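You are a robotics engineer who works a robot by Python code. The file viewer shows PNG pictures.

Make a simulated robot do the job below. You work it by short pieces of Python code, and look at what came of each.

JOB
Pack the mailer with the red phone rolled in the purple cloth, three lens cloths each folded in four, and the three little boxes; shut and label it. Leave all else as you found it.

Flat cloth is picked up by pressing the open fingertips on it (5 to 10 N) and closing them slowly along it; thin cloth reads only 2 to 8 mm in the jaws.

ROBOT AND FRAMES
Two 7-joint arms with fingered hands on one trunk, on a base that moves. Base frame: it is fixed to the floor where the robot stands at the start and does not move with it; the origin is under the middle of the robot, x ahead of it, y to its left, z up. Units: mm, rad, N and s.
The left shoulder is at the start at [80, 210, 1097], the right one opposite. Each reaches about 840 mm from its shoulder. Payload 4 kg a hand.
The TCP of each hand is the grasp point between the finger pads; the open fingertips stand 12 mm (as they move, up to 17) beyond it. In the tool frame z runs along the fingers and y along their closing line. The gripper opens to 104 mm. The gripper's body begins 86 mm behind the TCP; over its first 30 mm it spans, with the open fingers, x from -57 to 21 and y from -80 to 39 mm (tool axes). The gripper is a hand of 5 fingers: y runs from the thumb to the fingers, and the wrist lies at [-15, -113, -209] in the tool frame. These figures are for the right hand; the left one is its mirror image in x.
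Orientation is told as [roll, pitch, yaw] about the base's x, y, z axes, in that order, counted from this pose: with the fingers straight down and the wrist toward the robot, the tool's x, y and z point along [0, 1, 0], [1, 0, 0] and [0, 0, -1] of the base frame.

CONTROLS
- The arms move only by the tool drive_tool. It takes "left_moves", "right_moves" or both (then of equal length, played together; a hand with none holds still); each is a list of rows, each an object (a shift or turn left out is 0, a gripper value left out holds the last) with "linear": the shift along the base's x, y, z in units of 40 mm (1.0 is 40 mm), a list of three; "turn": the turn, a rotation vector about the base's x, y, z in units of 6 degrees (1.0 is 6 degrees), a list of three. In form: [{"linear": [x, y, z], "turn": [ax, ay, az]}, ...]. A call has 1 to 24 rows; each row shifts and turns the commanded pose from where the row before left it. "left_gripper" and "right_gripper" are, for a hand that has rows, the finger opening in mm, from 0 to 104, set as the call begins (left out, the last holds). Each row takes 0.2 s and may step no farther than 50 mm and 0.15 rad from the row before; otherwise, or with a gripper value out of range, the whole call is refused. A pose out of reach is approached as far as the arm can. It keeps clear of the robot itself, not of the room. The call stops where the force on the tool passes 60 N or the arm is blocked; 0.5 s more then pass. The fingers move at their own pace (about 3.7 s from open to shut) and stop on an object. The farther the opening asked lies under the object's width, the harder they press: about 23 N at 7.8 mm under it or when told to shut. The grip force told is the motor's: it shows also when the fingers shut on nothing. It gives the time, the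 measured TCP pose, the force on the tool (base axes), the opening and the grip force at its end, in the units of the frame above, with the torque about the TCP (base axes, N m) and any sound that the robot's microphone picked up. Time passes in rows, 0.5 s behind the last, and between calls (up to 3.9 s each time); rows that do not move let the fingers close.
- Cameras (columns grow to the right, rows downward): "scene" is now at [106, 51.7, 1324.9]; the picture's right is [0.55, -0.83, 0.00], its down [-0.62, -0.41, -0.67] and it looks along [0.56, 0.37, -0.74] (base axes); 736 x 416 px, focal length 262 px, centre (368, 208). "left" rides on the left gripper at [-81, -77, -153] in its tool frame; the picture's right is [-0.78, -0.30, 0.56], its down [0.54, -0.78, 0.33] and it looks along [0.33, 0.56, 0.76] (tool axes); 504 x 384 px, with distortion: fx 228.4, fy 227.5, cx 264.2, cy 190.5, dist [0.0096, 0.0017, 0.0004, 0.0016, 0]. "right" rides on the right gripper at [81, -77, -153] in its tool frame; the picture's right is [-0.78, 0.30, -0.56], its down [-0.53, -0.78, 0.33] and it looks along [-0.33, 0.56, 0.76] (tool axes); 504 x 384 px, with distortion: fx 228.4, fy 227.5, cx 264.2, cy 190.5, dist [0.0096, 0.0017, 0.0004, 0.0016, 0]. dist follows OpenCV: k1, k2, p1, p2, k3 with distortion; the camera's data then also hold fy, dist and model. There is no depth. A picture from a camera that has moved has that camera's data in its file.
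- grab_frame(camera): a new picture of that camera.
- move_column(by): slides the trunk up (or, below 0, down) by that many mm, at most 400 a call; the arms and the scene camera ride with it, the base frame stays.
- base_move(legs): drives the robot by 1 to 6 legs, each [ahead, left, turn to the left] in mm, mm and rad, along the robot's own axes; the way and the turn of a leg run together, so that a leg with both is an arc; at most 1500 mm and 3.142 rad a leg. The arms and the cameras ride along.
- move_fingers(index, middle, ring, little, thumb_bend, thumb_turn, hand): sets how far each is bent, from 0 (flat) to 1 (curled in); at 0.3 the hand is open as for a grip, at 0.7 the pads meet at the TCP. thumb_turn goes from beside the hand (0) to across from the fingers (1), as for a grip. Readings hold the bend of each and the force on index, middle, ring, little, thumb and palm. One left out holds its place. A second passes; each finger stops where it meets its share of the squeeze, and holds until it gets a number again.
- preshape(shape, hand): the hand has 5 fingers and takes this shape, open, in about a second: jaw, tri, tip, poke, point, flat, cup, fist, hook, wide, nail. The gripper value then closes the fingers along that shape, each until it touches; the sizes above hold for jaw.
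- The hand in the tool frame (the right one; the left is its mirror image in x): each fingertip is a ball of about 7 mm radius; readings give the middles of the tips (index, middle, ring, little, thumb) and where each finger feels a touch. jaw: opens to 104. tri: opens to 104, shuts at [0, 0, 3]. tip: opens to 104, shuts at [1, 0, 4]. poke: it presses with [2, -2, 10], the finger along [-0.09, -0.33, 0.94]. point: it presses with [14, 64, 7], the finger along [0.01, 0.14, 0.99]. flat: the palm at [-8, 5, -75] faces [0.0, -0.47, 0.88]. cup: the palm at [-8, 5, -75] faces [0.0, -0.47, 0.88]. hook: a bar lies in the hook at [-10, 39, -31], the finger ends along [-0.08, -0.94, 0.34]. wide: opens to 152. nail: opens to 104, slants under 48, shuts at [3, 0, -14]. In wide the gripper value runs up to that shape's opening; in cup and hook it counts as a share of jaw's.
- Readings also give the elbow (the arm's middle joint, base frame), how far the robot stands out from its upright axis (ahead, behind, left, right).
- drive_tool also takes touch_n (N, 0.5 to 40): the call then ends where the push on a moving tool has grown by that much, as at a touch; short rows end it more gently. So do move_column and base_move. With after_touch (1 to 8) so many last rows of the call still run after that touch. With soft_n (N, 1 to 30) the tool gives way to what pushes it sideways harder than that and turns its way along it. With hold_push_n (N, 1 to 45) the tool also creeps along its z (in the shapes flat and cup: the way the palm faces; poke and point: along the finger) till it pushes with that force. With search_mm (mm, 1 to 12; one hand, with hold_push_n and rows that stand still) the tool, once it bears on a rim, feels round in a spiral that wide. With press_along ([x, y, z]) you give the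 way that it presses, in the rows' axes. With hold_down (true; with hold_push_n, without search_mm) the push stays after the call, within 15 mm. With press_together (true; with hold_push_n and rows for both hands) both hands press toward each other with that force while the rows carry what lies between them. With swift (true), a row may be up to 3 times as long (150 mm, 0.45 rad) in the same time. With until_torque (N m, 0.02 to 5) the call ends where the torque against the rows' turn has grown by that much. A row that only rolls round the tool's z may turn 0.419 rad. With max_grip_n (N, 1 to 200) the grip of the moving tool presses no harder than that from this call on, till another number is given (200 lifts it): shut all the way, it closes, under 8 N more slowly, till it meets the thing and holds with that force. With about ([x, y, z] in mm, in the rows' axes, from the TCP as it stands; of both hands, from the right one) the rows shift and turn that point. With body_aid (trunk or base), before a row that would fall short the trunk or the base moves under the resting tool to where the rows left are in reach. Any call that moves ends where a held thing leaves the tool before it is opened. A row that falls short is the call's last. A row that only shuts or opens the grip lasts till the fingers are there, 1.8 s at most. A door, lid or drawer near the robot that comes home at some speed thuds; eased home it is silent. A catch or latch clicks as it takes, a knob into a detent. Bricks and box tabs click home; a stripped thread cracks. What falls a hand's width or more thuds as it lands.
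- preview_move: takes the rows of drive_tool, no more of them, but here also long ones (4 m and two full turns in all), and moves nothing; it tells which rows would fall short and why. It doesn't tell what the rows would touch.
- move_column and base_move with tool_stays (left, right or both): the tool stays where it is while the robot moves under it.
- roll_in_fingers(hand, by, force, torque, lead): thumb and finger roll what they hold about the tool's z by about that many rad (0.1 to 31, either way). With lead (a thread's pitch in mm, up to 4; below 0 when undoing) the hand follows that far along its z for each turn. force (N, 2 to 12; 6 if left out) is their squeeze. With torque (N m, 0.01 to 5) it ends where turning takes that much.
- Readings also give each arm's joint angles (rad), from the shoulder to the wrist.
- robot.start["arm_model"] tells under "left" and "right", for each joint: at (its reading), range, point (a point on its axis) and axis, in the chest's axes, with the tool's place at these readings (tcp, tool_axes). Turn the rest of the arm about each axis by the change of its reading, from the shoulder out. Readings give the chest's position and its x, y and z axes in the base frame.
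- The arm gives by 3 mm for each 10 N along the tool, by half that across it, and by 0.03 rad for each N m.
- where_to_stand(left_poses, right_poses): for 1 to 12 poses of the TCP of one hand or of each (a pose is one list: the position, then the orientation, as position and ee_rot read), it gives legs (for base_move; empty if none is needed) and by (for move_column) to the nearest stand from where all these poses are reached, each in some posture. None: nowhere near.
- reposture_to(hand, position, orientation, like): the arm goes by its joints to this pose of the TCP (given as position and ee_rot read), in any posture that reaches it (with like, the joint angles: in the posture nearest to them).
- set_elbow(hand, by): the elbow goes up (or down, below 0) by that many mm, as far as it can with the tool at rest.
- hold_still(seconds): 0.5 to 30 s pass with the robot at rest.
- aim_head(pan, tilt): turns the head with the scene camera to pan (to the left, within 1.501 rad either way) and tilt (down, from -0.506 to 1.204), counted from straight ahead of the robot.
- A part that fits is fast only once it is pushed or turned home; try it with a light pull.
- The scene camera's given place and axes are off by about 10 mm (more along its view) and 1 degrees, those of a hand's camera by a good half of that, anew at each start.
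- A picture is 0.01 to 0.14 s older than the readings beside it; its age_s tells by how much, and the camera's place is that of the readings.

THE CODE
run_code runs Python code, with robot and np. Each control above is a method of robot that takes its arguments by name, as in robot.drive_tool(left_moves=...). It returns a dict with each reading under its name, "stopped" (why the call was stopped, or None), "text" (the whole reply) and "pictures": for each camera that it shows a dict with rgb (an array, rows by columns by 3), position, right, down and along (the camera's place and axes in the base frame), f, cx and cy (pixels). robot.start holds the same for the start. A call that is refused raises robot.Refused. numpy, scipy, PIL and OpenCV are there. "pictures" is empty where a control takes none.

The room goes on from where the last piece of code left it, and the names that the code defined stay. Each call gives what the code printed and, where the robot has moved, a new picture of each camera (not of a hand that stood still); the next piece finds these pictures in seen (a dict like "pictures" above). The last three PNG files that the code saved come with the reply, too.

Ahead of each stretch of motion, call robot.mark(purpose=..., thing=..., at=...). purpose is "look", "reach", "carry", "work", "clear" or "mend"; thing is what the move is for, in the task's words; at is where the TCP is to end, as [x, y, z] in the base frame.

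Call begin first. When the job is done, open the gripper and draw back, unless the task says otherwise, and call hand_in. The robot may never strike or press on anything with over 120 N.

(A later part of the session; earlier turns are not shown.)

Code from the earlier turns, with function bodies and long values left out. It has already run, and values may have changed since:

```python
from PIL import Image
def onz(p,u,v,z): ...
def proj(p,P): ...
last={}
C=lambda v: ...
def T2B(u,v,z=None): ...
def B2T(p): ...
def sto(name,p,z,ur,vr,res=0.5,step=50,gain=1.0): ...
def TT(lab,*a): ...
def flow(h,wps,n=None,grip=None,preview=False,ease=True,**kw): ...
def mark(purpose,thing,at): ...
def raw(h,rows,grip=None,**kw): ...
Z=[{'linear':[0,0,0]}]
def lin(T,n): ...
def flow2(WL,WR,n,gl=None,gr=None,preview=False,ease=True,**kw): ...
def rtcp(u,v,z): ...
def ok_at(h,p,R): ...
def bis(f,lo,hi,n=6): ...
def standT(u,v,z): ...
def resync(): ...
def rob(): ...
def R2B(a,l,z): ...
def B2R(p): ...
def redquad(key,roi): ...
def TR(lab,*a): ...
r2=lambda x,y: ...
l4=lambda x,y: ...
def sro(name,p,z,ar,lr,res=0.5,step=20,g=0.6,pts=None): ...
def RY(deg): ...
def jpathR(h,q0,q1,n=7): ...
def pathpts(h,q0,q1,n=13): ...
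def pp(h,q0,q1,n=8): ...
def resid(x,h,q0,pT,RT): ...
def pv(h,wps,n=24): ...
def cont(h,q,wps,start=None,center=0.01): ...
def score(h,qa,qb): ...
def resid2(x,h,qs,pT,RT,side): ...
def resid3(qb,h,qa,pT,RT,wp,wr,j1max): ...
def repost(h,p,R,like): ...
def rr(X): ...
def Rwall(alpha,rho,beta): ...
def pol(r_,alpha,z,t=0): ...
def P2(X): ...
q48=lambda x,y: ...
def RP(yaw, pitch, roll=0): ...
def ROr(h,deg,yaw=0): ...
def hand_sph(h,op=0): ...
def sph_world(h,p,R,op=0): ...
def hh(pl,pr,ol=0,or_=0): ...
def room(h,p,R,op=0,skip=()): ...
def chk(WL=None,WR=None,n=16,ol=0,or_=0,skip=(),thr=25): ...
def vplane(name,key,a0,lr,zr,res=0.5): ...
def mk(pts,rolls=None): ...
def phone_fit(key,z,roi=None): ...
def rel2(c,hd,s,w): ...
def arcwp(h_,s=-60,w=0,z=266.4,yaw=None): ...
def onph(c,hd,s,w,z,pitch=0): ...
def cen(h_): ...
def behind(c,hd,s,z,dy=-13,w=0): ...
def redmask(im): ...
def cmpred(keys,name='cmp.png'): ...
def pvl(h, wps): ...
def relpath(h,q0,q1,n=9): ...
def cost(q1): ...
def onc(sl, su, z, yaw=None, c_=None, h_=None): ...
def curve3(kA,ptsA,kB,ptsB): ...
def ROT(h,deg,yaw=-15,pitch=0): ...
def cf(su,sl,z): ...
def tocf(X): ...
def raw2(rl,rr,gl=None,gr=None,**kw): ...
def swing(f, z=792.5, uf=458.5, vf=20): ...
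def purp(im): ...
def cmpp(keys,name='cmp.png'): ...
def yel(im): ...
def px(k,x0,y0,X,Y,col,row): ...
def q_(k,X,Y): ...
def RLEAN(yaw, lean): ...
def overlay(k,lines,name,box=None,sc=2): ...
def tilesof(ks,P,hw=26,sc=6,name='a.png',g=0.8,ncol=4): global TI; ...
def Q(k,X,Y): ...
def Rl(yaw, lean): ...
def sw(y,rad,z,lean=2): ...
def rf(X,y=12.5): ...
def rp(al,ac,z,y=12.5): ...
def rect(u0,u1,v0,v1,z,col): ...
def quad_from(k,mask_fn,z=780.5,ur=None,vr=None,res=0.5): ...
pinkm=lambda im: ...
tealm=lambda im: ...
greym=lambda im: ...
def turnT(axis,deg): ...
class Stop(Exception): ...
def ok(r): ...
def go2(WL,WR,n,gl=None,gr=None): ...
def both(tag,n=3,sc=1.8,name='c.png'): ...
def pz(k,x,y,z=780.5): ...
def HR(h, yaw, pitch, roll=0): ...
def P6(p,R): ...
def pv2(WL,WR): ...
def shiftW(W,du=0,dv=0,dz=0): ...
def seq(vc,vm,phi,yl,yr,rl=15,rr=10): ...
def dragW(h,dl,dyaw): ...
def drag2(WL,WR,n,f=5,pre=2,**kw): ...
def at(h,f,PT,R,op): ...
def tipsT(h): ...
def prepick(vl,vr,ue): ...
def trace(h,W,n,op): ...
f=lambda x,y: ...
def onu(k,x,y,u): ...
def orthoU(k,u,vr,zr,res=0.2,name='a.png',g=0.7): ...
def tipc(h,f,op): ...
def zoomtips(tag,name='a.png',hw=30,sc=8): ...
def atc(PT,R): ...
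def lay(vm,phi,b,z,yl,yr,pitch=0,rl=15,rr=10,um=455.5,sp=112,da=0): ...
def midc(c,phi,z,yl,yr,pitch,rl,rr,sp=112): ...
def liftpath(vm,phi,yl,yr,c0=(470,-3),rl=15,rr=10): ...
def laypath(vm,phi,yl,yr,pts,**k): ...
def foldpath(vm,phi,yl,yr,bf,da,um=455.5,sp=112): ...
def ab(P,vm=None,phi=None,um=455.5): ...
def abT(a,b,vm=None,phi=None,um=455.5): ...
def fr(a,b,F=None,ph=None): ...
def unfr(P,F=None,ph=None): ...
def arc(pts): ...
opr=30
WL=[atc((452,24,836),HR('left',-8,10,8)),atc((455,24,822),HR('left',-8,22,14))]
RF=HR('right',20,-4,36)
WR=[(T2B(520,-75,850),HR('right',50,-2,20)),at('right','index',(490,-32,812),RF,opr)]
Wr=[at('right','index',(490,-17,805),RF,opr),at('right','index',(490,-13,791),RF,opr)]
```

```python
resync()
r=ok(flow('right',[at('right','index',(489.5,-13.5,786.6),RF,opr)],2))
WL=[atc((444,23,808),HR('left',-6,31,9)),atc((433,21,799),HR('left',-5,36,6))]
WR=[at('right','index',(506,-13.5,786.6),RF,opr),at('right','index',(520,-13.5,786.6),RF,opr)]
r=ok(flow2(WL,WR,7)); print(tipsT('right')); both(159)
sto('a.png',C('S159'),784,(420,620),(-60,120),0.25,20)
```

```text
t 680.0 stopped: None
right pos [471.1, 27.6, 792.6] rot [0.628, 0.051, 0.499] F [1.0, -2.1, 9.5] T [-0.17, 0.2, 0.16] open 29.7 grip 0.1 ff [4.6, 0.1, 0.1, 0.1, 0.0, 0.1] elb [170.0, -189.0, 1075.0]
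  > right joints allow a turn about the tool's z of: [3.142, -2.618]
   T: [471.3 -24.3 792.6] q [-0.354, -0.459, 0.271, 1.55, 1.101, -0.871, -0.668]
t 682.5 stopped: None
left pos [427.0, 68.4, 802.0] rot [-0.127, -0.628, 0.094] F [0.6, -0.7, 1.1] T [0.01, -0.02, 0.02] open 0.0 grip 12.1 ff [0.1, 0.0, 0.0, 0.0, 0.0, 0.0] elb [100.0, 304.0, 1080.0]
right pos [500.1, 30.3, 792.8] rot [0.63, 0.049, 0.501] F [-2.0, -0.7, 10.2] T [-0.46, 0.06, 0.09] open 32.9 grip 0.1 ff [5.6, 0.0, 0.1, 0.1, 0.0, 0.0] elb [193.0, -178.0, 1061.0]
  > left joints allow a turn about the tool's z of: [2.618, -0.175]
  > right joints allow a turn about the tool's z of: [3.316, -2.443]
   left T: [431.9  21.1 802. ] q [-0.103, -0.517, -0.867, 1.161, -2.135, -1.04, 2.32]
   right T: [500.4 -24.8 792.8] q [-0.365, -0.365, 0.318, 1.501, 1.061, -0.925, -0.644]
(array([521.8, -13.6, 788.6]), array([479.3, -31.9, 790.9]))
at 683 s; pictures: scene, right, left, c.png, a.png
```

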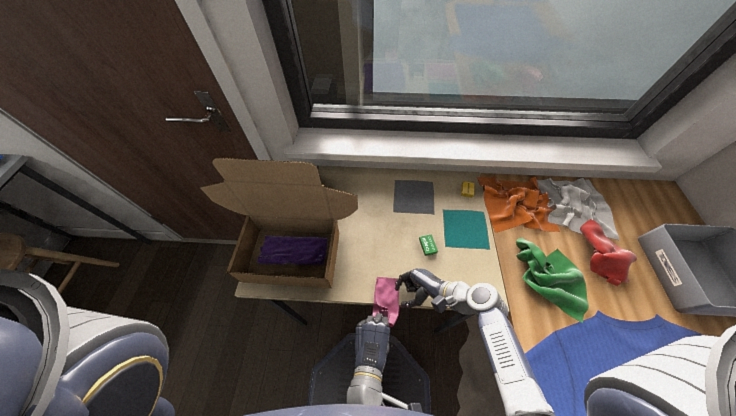

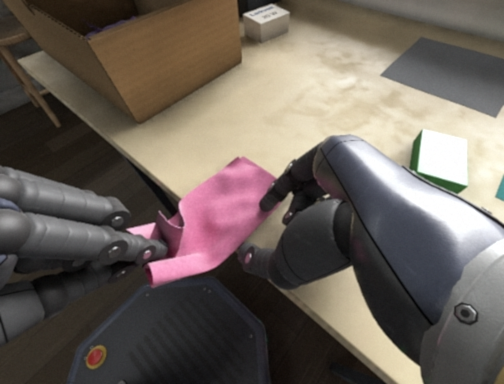

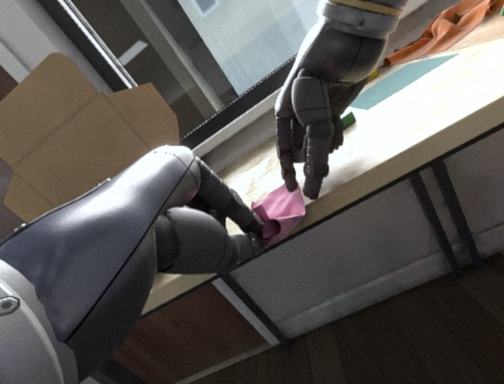

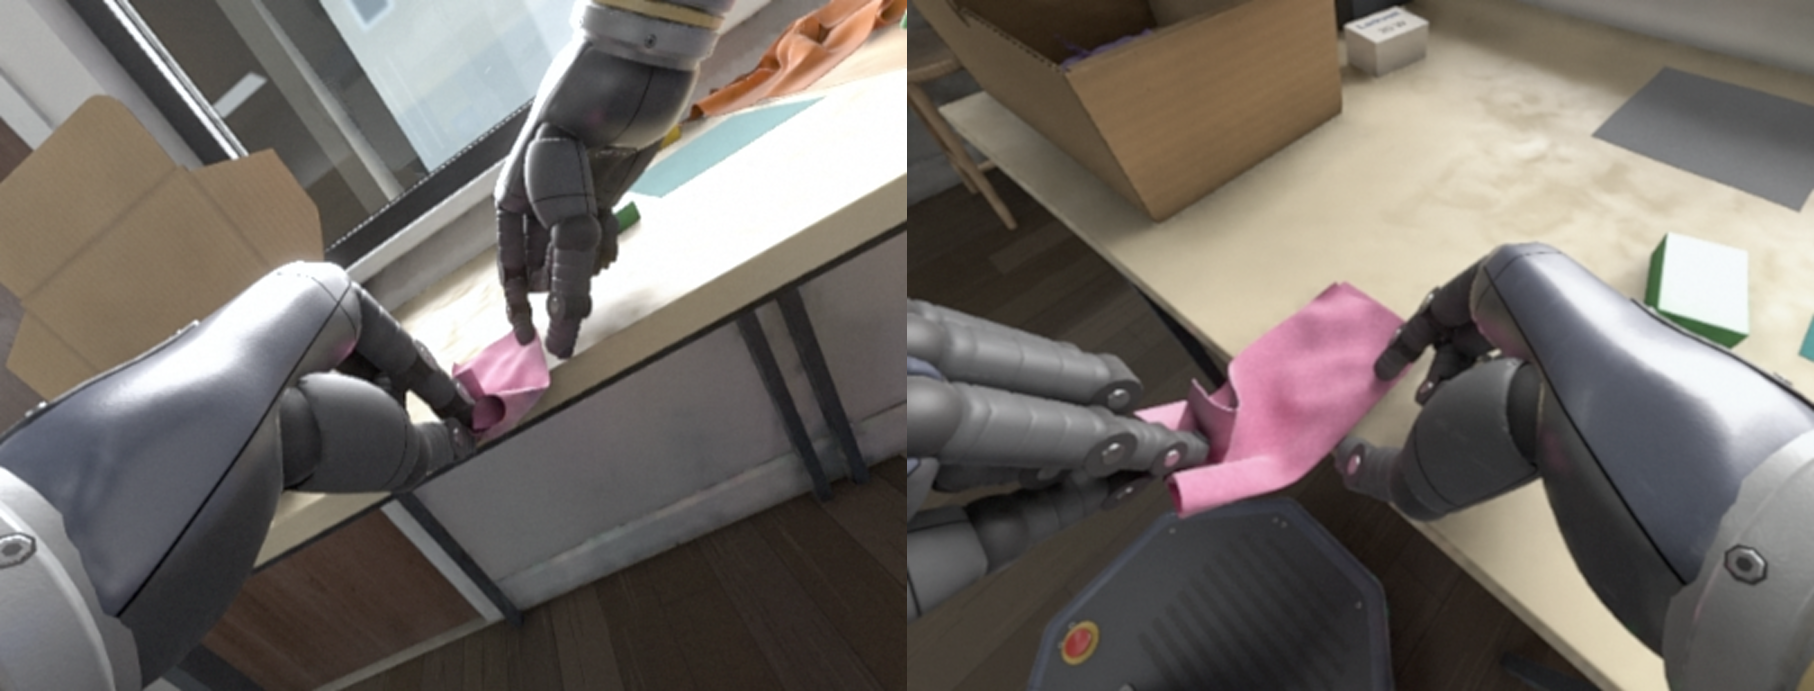

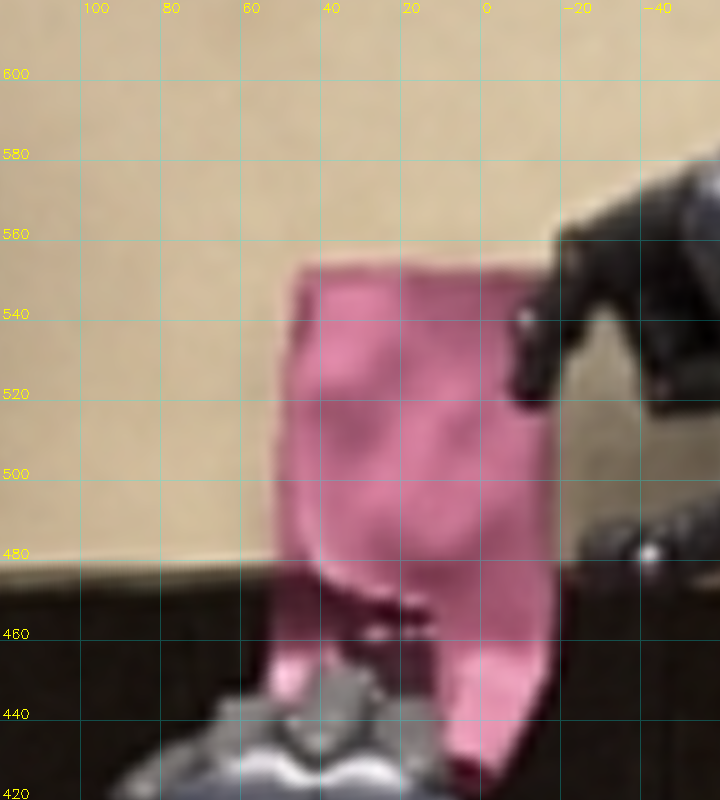

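```python
print(tipsT('left'))
Rq=HR('left',-3,42,0)
W=[at('left','thumb',(427,22,780),Rq,54)]
g=flow('left',W,10,preview=True,ease=False)
if g:
    mark('mend','pink lens cloth',W[-1][0])
    r=ok(flow('left',W,10,grip=54,ease=False)); print(tipsT('left')); both(160)
```

```text
(array([435.7,  18.7, 800.3]), array([429.5,  26.6, 795.7]))
10 rows, max step 2 mm 0.015 rad: every row is in reach
t 685.0 stopped: None
left pos [445.8, 70.5, 805.6] rot [-0.005, -0.73, 0.052] F [-0.9, -0.4, -0.2] T [0.15, -0.22, 0.04] open 54.8 grip 0.1 ff [0.0, 0.0, 0.0, 0.1, 0.0, 0.0] elb [115.0, 287.0, 1071.0]
  > left joints allow a turn about the tool's z of: [1.92, -0.349]
   T: [450.8  21.2 805.6] q [0.031, -0.461, -0.986, 1.049, -2.185, -1.161, 2.279]
(array([479.1,  19.2, 825.6]), array([427. ,  22.4, 779.5]))
at 685 s; pictures: scene, right, left, c.png
```

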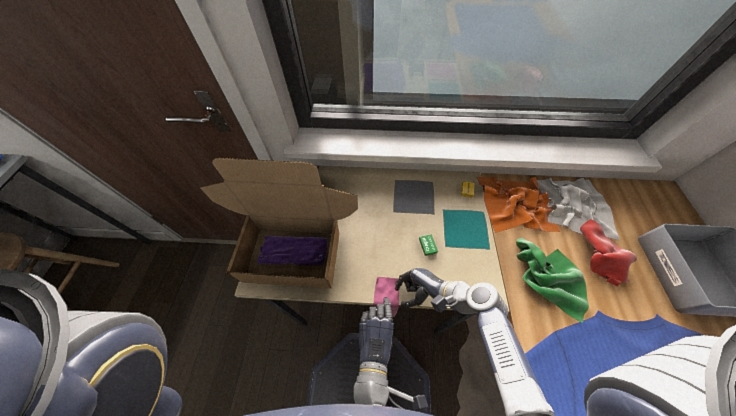

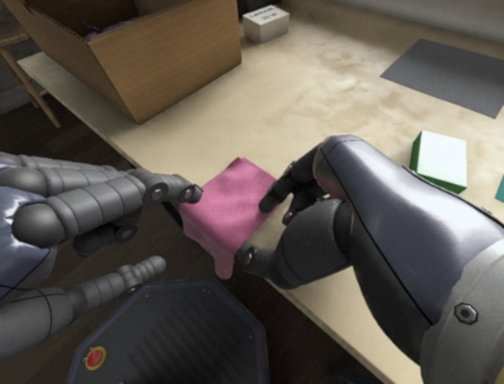

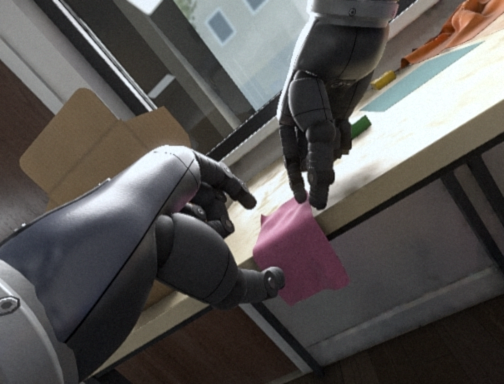

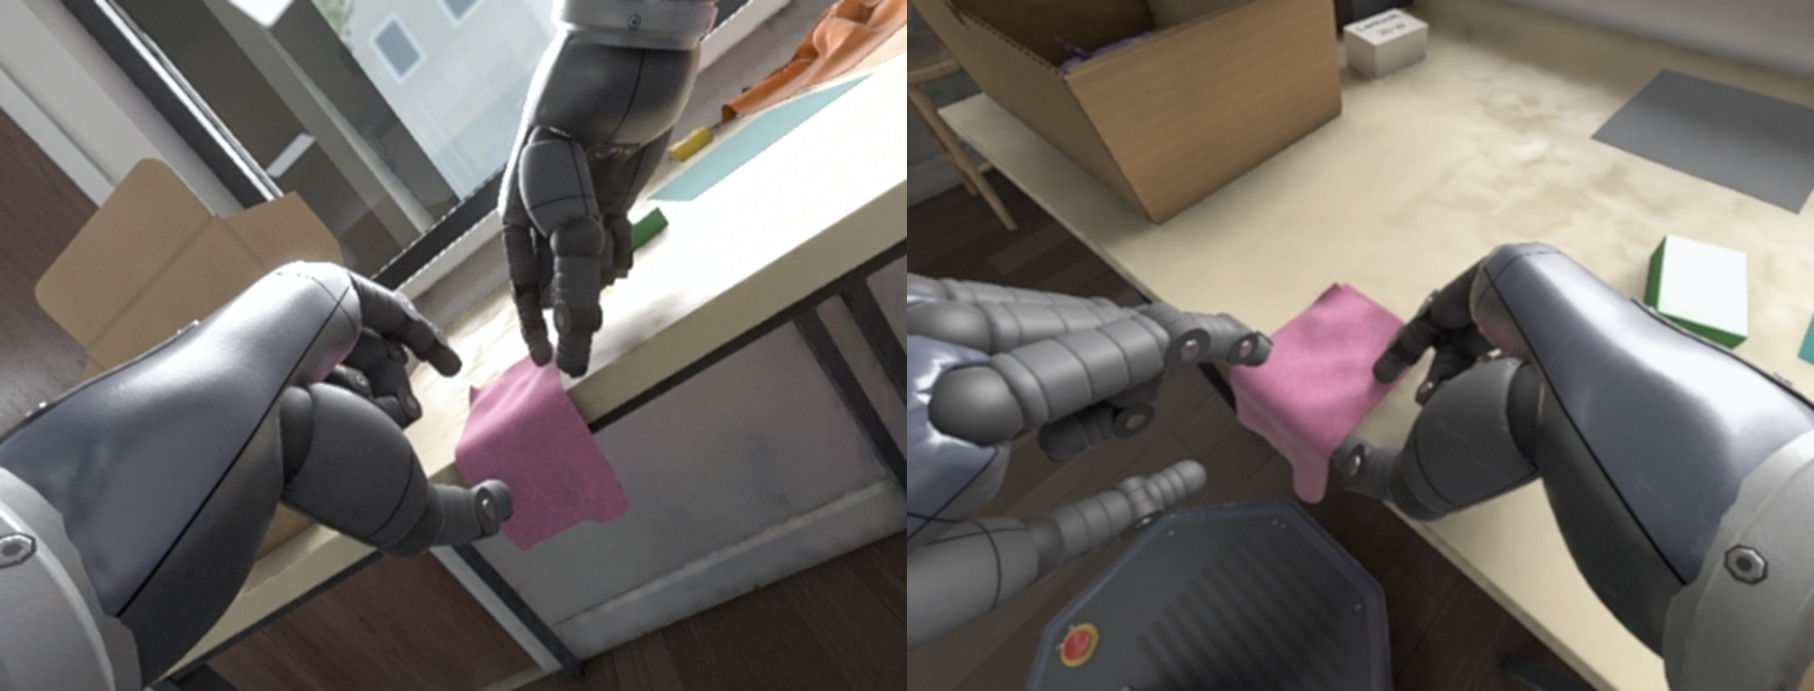

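```python
WL=[at('left','thumb',(446,22,757),Rq,46)]
WR=[at('right','index',(562,-13.5,786.8),RF,opr)]
chk(WL,WR,8,46,opr); g=flow2(WL,WR,8,preview=True)
if g:
    r=ok(flow2(WL,WR,8,gl=46)); print(tipsT('right'),tipsT('left')); both(161)
    sto('a.png',C('S161'),784,(420,620),(-60,120),0.25,20)
    Image.fromarray(orthoU('L161',468,(-30,80),(745,805),res=0.1,name=None)).save('b.png')
```

```text
hand-hand min (37, 0, 4) row 3 | tcp dist [70, 73, 79, 86, 90]
   left {'table': ((10, 0), 8)}
   right {'table': ((-9, 12), 0)}
max step 6 mm 0.000 rad: every row is in reach
t 687.2 stopped: None
left pos [462.2, 72.5, 780.4] rot [-0.007, -0.73, 0.054] F [1.1, -1.1, 0.1] T [0.12, -0.08, 0.14] open 44.9 grip 0.0 ff [0.0, 0.1, 0.0, 0.0, 0.0, 0.0] elb [139.0, 280.0, 1059.0]
right pos [541.7, 35.4, 793.4] rot [0.632, 0.049, 0.501] F [-3.4, -1.3, 8.6] T [-0.04, -0.01, -0.02] open 28.5 grip 0.0 ff [6.1, 0.0, 0.0, 0.1, 0.1, 0.0] elb [228.0, -159.0, 1046.0]
  > left joints allow a turn about the tool's z of: [1.92, -0.698]
  > right joints allow a turn about the tool's z of: [3.665, -2.269]
   left T: [467.4  21.3 780.4] q [0.124, -0.377, -1.08, 0.916, -2.162, -1.176, 2.344]
   right T: [542.3 -24.3 793.4] q [-0.365, -0.225, 0.375, 1.417, 0.998, -0.995, -0.625]
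(array([561.1, -14.1, 788.9]), array([521.5, -30.9, 792.2])) (array([491.9,  19.2, 797.1]), array([447.5,  22.4, 758.2]))
at 687 s; pictures: scene, right, left, c.png, a.png, b.png
```

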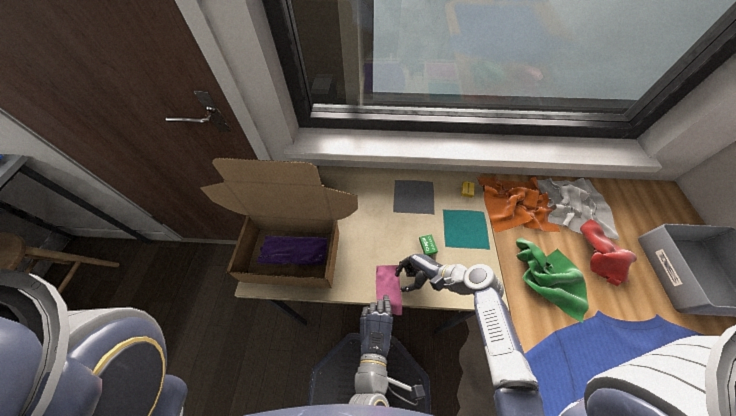

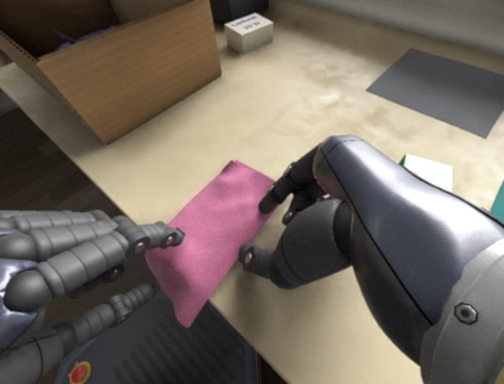

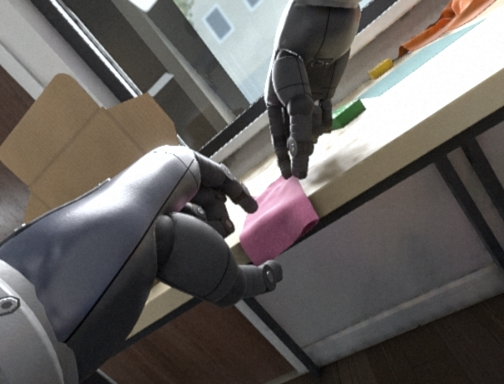

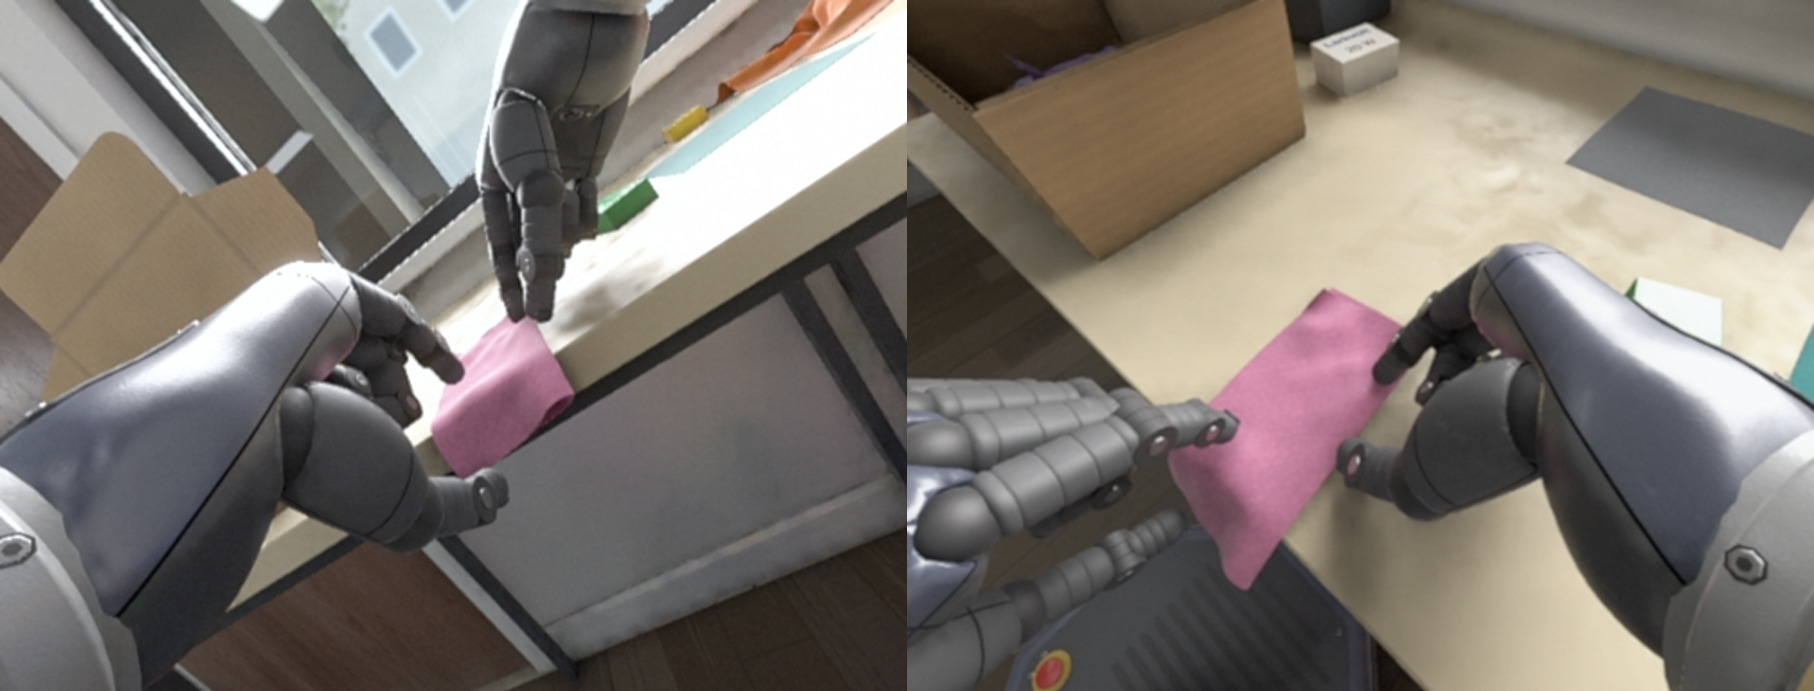

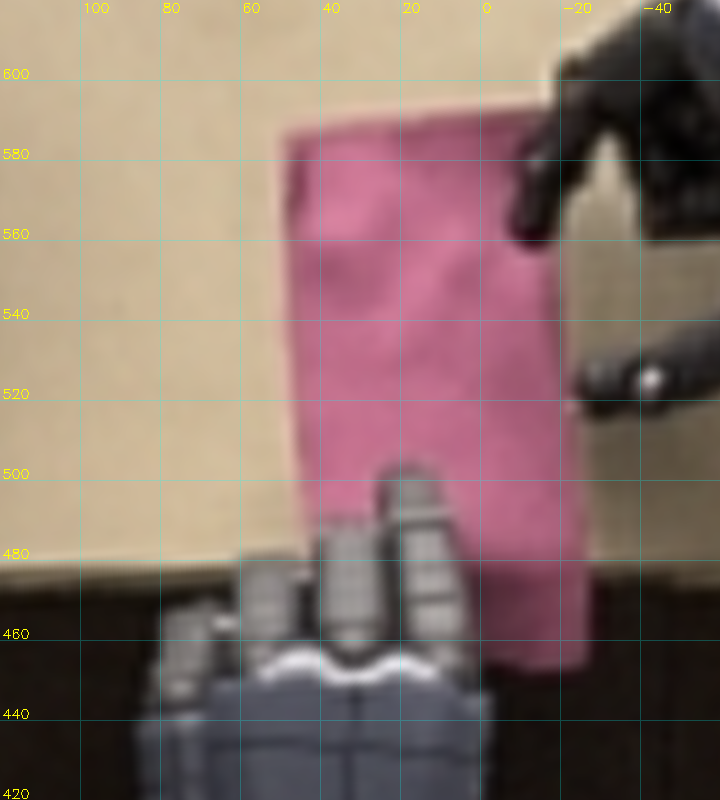

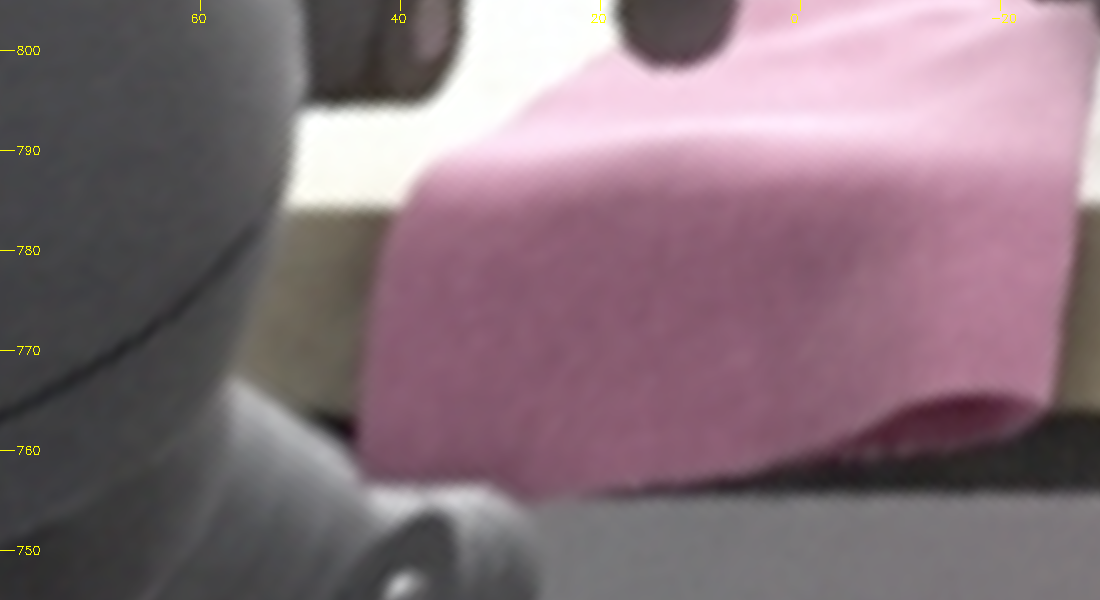

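```python
TT('fold corner',('L161',*f(573,399)),('R161',*f(1244-907,589)))
def curveT(kA,ptsA,kB,ptsB,zr=(735,840)):
    ptsB=np.array(ptsB,float); t=np.linspace(0,len(ptsB)-1,400); cb=np.c_[np.interp(t,np.arange(len(ptsB)),ptsB[:,0]),np.interp(t,np.arange(len(ptsB)),ptsB[:,1])]
    for u,w in ptsA:
        zs=np.arange(*zr,0.25); X=np.array([onz(C(kA),u,w,z) for z in zs]); uv=proj(C(kB),X)
        d=np.linalg.norm(uv[:,None]-cb[None],axis=2).min(1); k=d.argmin(); print(np.round((u,w)),B2T(X[k]),'res %.1f'%d[k])
curveT('L161',[f(540,427),f(520,443),f(500,458),f(480,469)],'R161',[f(1226-907,575),f(1216-907,543),f(1200-907,524),f(1186-907,500),f(1172-907,475)])
```

```text
fold corner [455.7 -25.9 768.2] [0.8, 0.8]
[300. 237.] [456.9  -6.6 764.8] res 0.1
[289. 246.] [458.3   5.3 762.5] res 0.2
[278. 254.] [458.8  17.3 761. ] res 0.2
[266. 260.] [460.5  29.1 760.5] res 0.2
at 687 s; pictures: none, as the robot has not moved
```

```python
Rq=HR('left',2,42,0)
W1=[at('left','thumb',P,Rq,46) for P in [(450,10,751.5),(468.5,8,752),(468.5,8,765),(466.5,8,777)]]
W2=[at('left','thumb',(466.5,8,779),Rq,0)]
chk(W1+W2,None,12,46,opr); print(pvl('left',W1+W2))
mark('work','pink lens cloth',W2[-1][0])
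r=ok(flow('left',W1,9)); print(tipsT('left')); both(162); zoomtips(162,hw=45,sc=5)
```

```text
hand-hand min (21, 0, 4) row 6 | tcp dist [90, 87, 81, 66, 64, 71, 80]
   left {'table': ((2, 4), 6)}
   right {'table': ((-9, 12), 0)}
every row is in reach
t 689.4 stopped: None
left pos [484.0, 62.7, 800.1] rot [-0.002, -0.729, 0.141] F [-0.9, -0.9, 0.8] T [0.14, -0.15, 0.24] open 44.9 grip 0.0 ff [0.1, 0.0, 0.0, 0.0, 0.1, 0.1] elb [139.0, 254.0, 1062.0]
  > left joints allow a turn about the tool's z of: [1.92, -0.349]
   T: [488.    9.2 800.1] q [0.337, -0.403, -1.218, 0.944, -2.152, -1.182, 2.26]
(array([512.6,   9.3, 816.8]), array([468.1,   8.6, 777.9]))
at 689 s; pictures: scene, left, c.png, a.png
```

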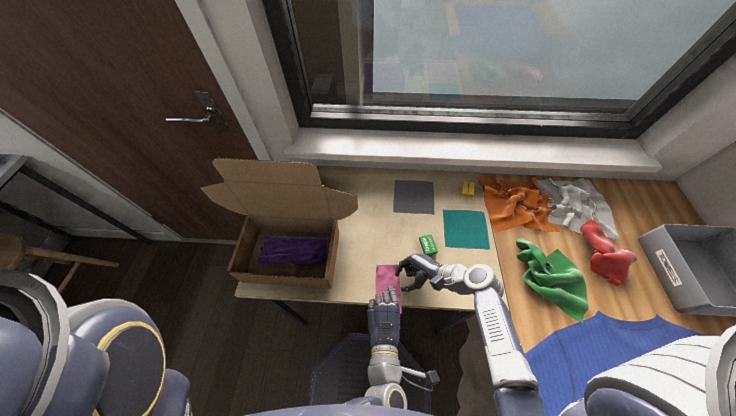

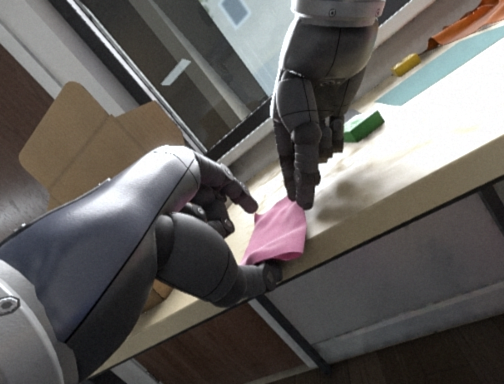

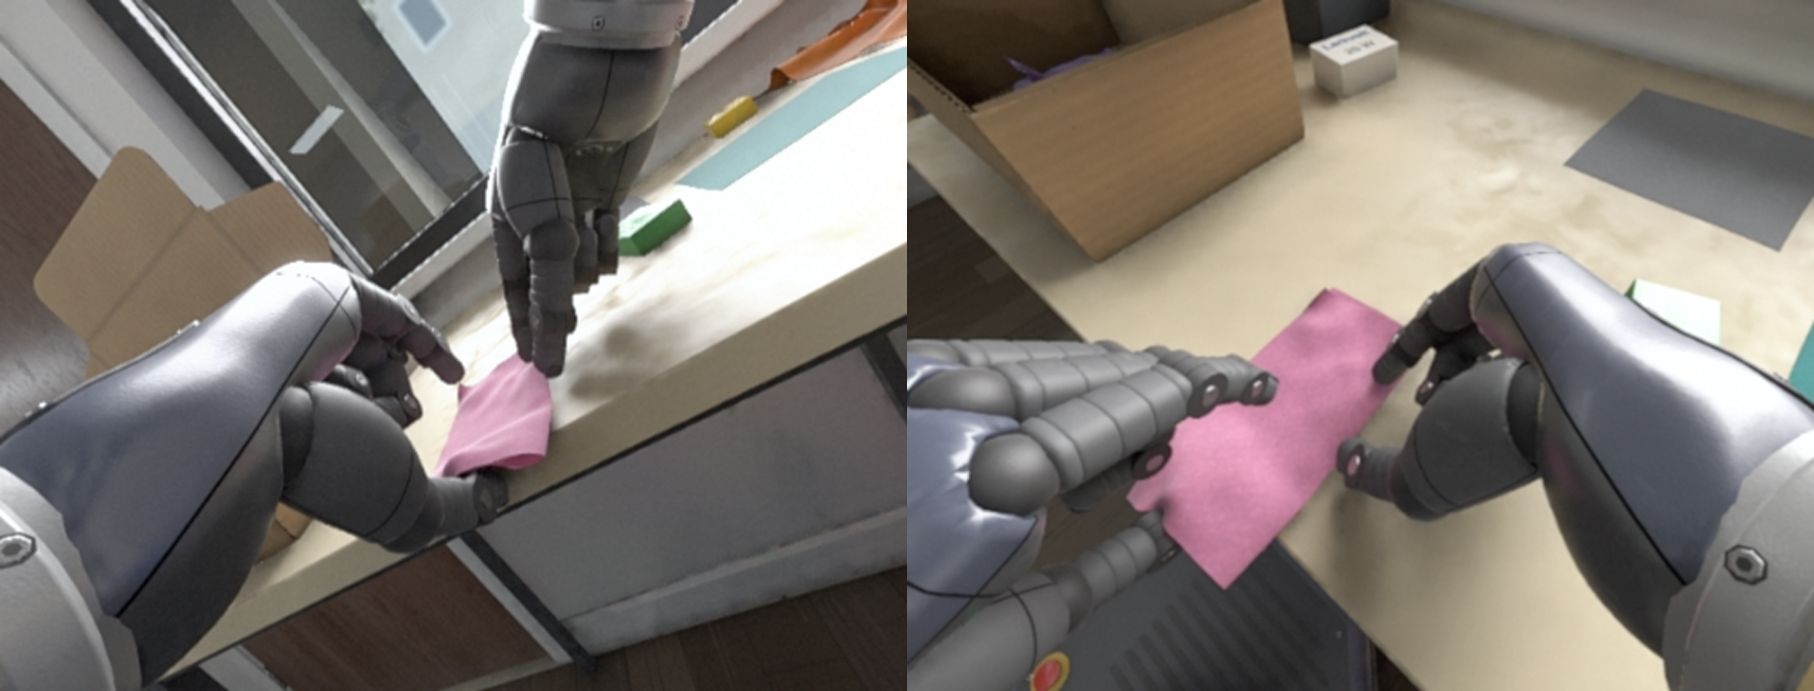

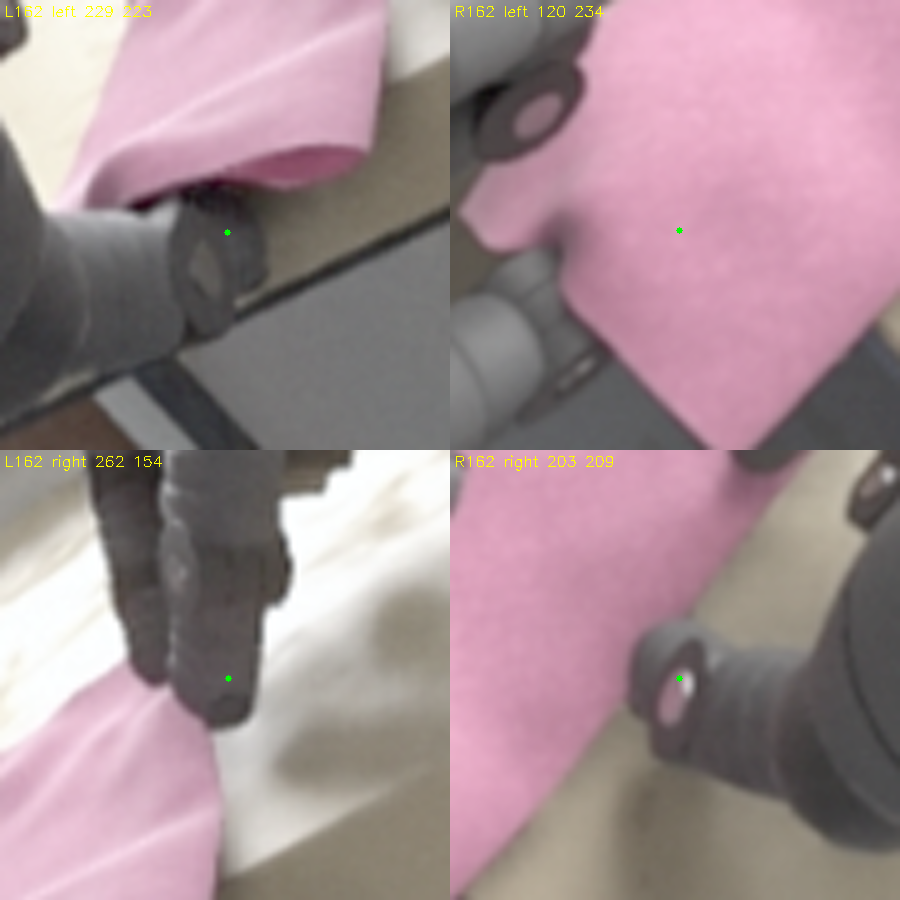

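```python
r=ok(flow('left',W2,9,grip=0,ease=False,max_grip_n=12)); print(tipsT('left'))
r=ok(flow('right',[at('right','index',(560,-16,801),RF,opr)],2))
WL=[atc((450,7,791),HR('left',2,40,0)),atc((423,6,795),HR('left',2,38,2))]
WR=[at('right','index',(520,-20,804),RF,opr),at('right','index',(485,-14,799),RF,opr)]
chk(WL,WR,8,0,opr); g=flow2(WL,WR,8,preview=True)
if g and last['left_opening']<3:
    mark('work','pink lens cloth',WL[-1][0])
    r=ok(flow2(WL,WR,8))
both(163); sto('a.png',C('S163'),784,(420,620),(-60,120),0.25,20)
```

```text
t 691.6 stopped: None
left pos [466.4, 59.9, 787.2] rot [-0.003, -0.733, 0.143] F [1.3, -1.2, 0.9] T [0.22, -0.36, 0.2] open 0.0 grip 2.9 ff [0.0, 0.0, 0.0, 0.0, 0.1, 0.0] elb [141.0, 250.0, 1062.0]
  > left joints allow a turn about the tool's z of: [1.92, -0.349]
   T: [470.2   8.4 787.2] q [0.379, -0.405, -1.276, 0.853, -2.164, -1.243, 2.316]
(array([479.4,   7.5, 788.8]), array([468.2,   7.7, 778.7]))
t 692.5 stopped: None
right pos [540.0, 31.4, 804.0] rot [0.628, 0.058, 0.499] F [-0.2, -0.5, 1.8] T [-0.33, 0.22, 0.08] open 31.0 grip 0.0 ff [0.1, 0.0, 0.1, 0.0, 0.1, 0.0] elb [223.0, -161.0, 1048.0]
  > right joints allow a turn about the tool's z of: [3.316, -2.443]
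   T: [540.2 -28.  804. ] q [-0.361, -0.243, 0.377, 1.47, 0.977, -1.019, -0.588]
hand-hand min (20, 0, 4) row 8 | tcp dist [82, 77, 70, 61, 55]
   left {'table': ((1, 0), 0)}
   right {'table': ((-2, 2), 8)}
max step 12 mm 0.014 rad: every row is in reach
t 694.8 stopped: None
left pos [417.8, 51.3, 798.1] rot [-0.045, -0.665, 0.166] F [0.4, -0.3, 0.1] T [0.22, -0.27, 0.25] open 0.0 grip 11.7 ff [0.0, 0.0, 0.0, 0.1, 0.1, 0.0] elb [125.0, 273.0, 1066.0]
right pos [464.7, 25.5, 802.8] rot [0.628, 0.056, 0.501] F [-0.6, 0.2, 0.9] T [-0.28, 0.09, -0.09] open 30.1 grip 0.1 ff [0.0, 0.0, 0.0, 0.0, 0.0, 0.0] elb [162.0, -189.0, 1079.0]
  > left joints allow a turn about the tool's z of: [1.92, 0.0]
  > right joints allow a turn about the tool's z of: [3.142, -1.745]
   left T: [420.9   5.1 798.1] q [0.157, -0.443, -1.244, 0.969, -1.995, -1.306, 2.25]
   right T: [464.7 -25.6 802.8] q [-0.33, -0.489, 0.257, 1.604, 1.077, -0.892, -0.641]
at 695 s; pictures: scene, right, left, c.png, a.png
```

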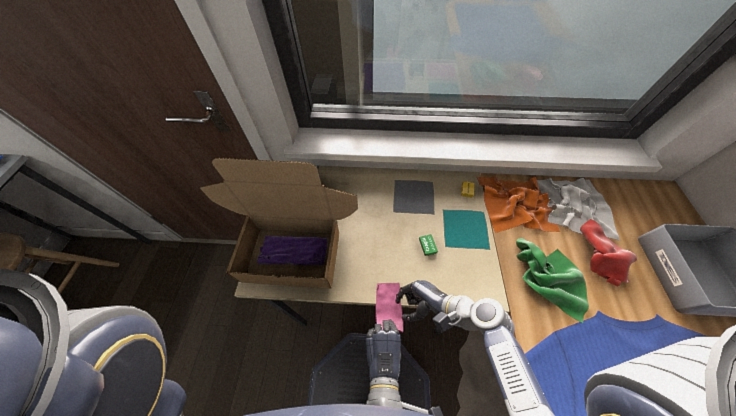

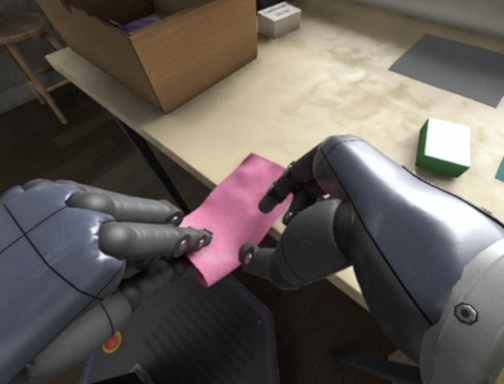

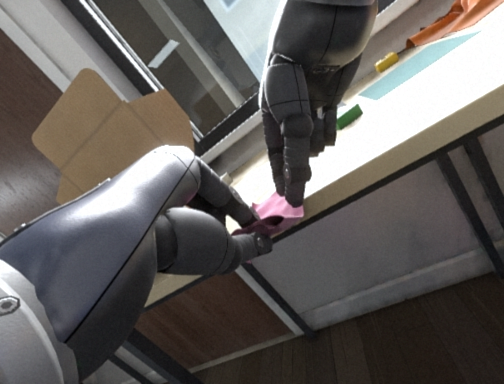

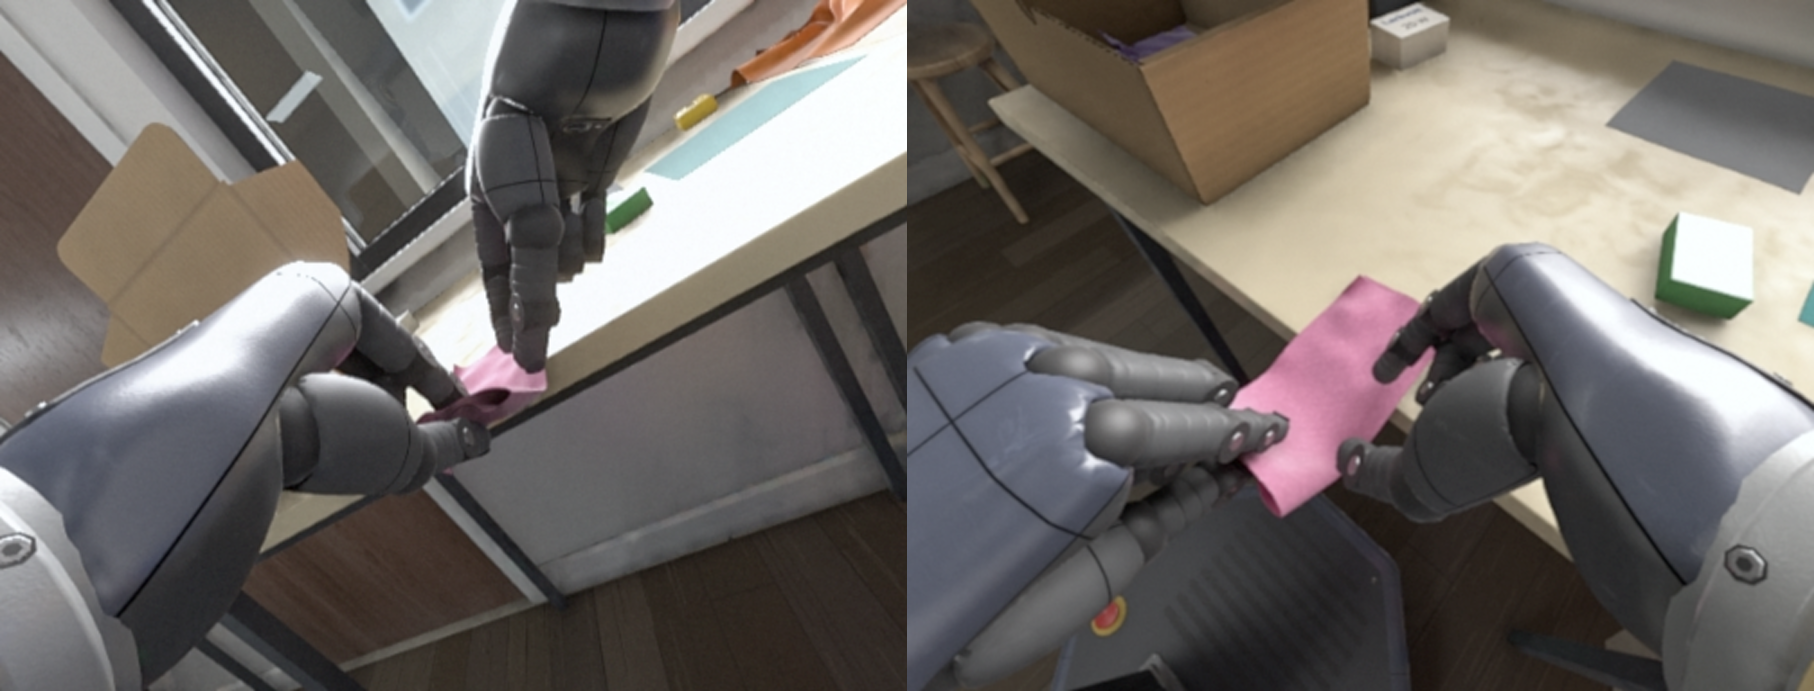

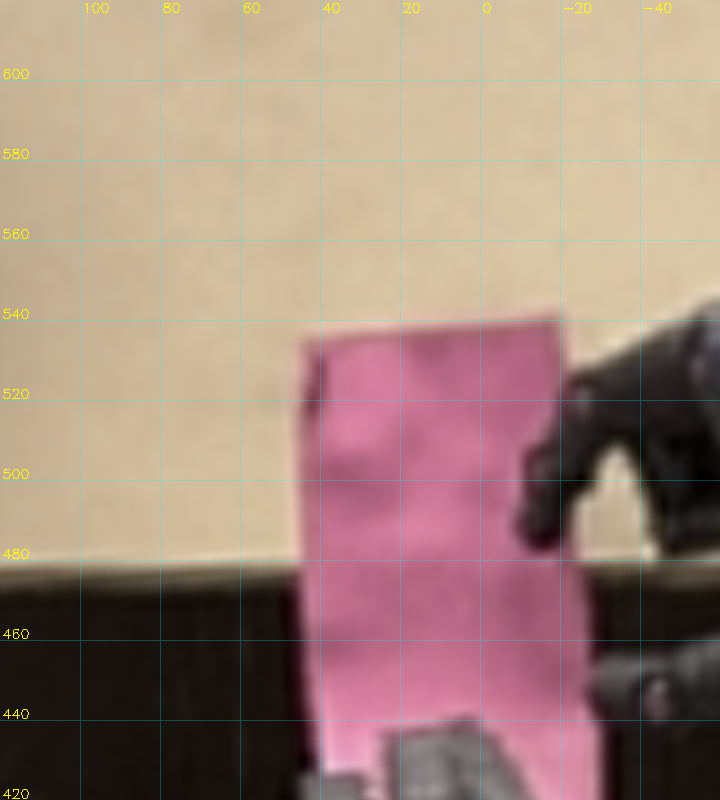

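```python
RF2=HR('right',36,-5,34)
Wr=[at('right','index',(484.5,-14.5,793),RF2,opr),at('right','index',(484.5,-14.5,787.3),RF2,opr)]
WL=[atc((434,7,811),HR('left',3,28,8)),atc((452,8,828),HR('left',3,14,13)),atc((474,10,834),HR('left',3,0,16))]
r=ok(flow('right',Wr,4))
chk(WL,None,9,0,opr); g=flow('left',WL,9,preview=True)
if g:
    mark('work','pink lens cloth',WL[-1][0])
    r=ok(flow('left',WL,9))
both(164)
```

```text
t 696.4 stopped: None
right pos [470.3, 21.4, 793.3] rot [0.597, 0.066, 0.782] F [0.2, -2.5, 4.9] T [0.18, 0.12, 0.05] open 30.4 grip 0.1 ff [2.9, 0.0, 0.0, 0.1, 0.1, 0.0] elb [205.0, -179.0, 1057.0]
  > right joints allow a turn about the tool's z of: [3.316, -2.443]
   T: [469.8 -30.3 793.3] q [-0.435, -0.328, 0.4, 1.496, 1.004, -1.152, -0.798]
hand-hand min (17, 0, 6) row 9 | tcp dist [61, 58, 58, 59, 62]
   left {}
   right {'table': ((-8, 2), 0)}
9 rows, max step 10 mm 0.092 rad: every row is in reach
t 698.8 stopped: None
left pos [470.6, 62.6, 837.6] rot [-0.281, -0.002, 0.157] F [-0.2, -0.8, 0.0] T [0.01, -0.11, -0.02] open 0.0 grip 11.8 ff [0.0, 0.1, 0.1, 0.0, 0.0, 0.0] elb [98.0, 280.0, 1081.0]
  > left joints allow a turn about the tool's z of: [2.094, -0.524]
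   T: [474.6  10.6 837.6] q [0.04, -0.515, -0.749, 1.733, -0.742, -0.737, 1.065]
at 699 s; pictures: scene, right, left, c.png
```

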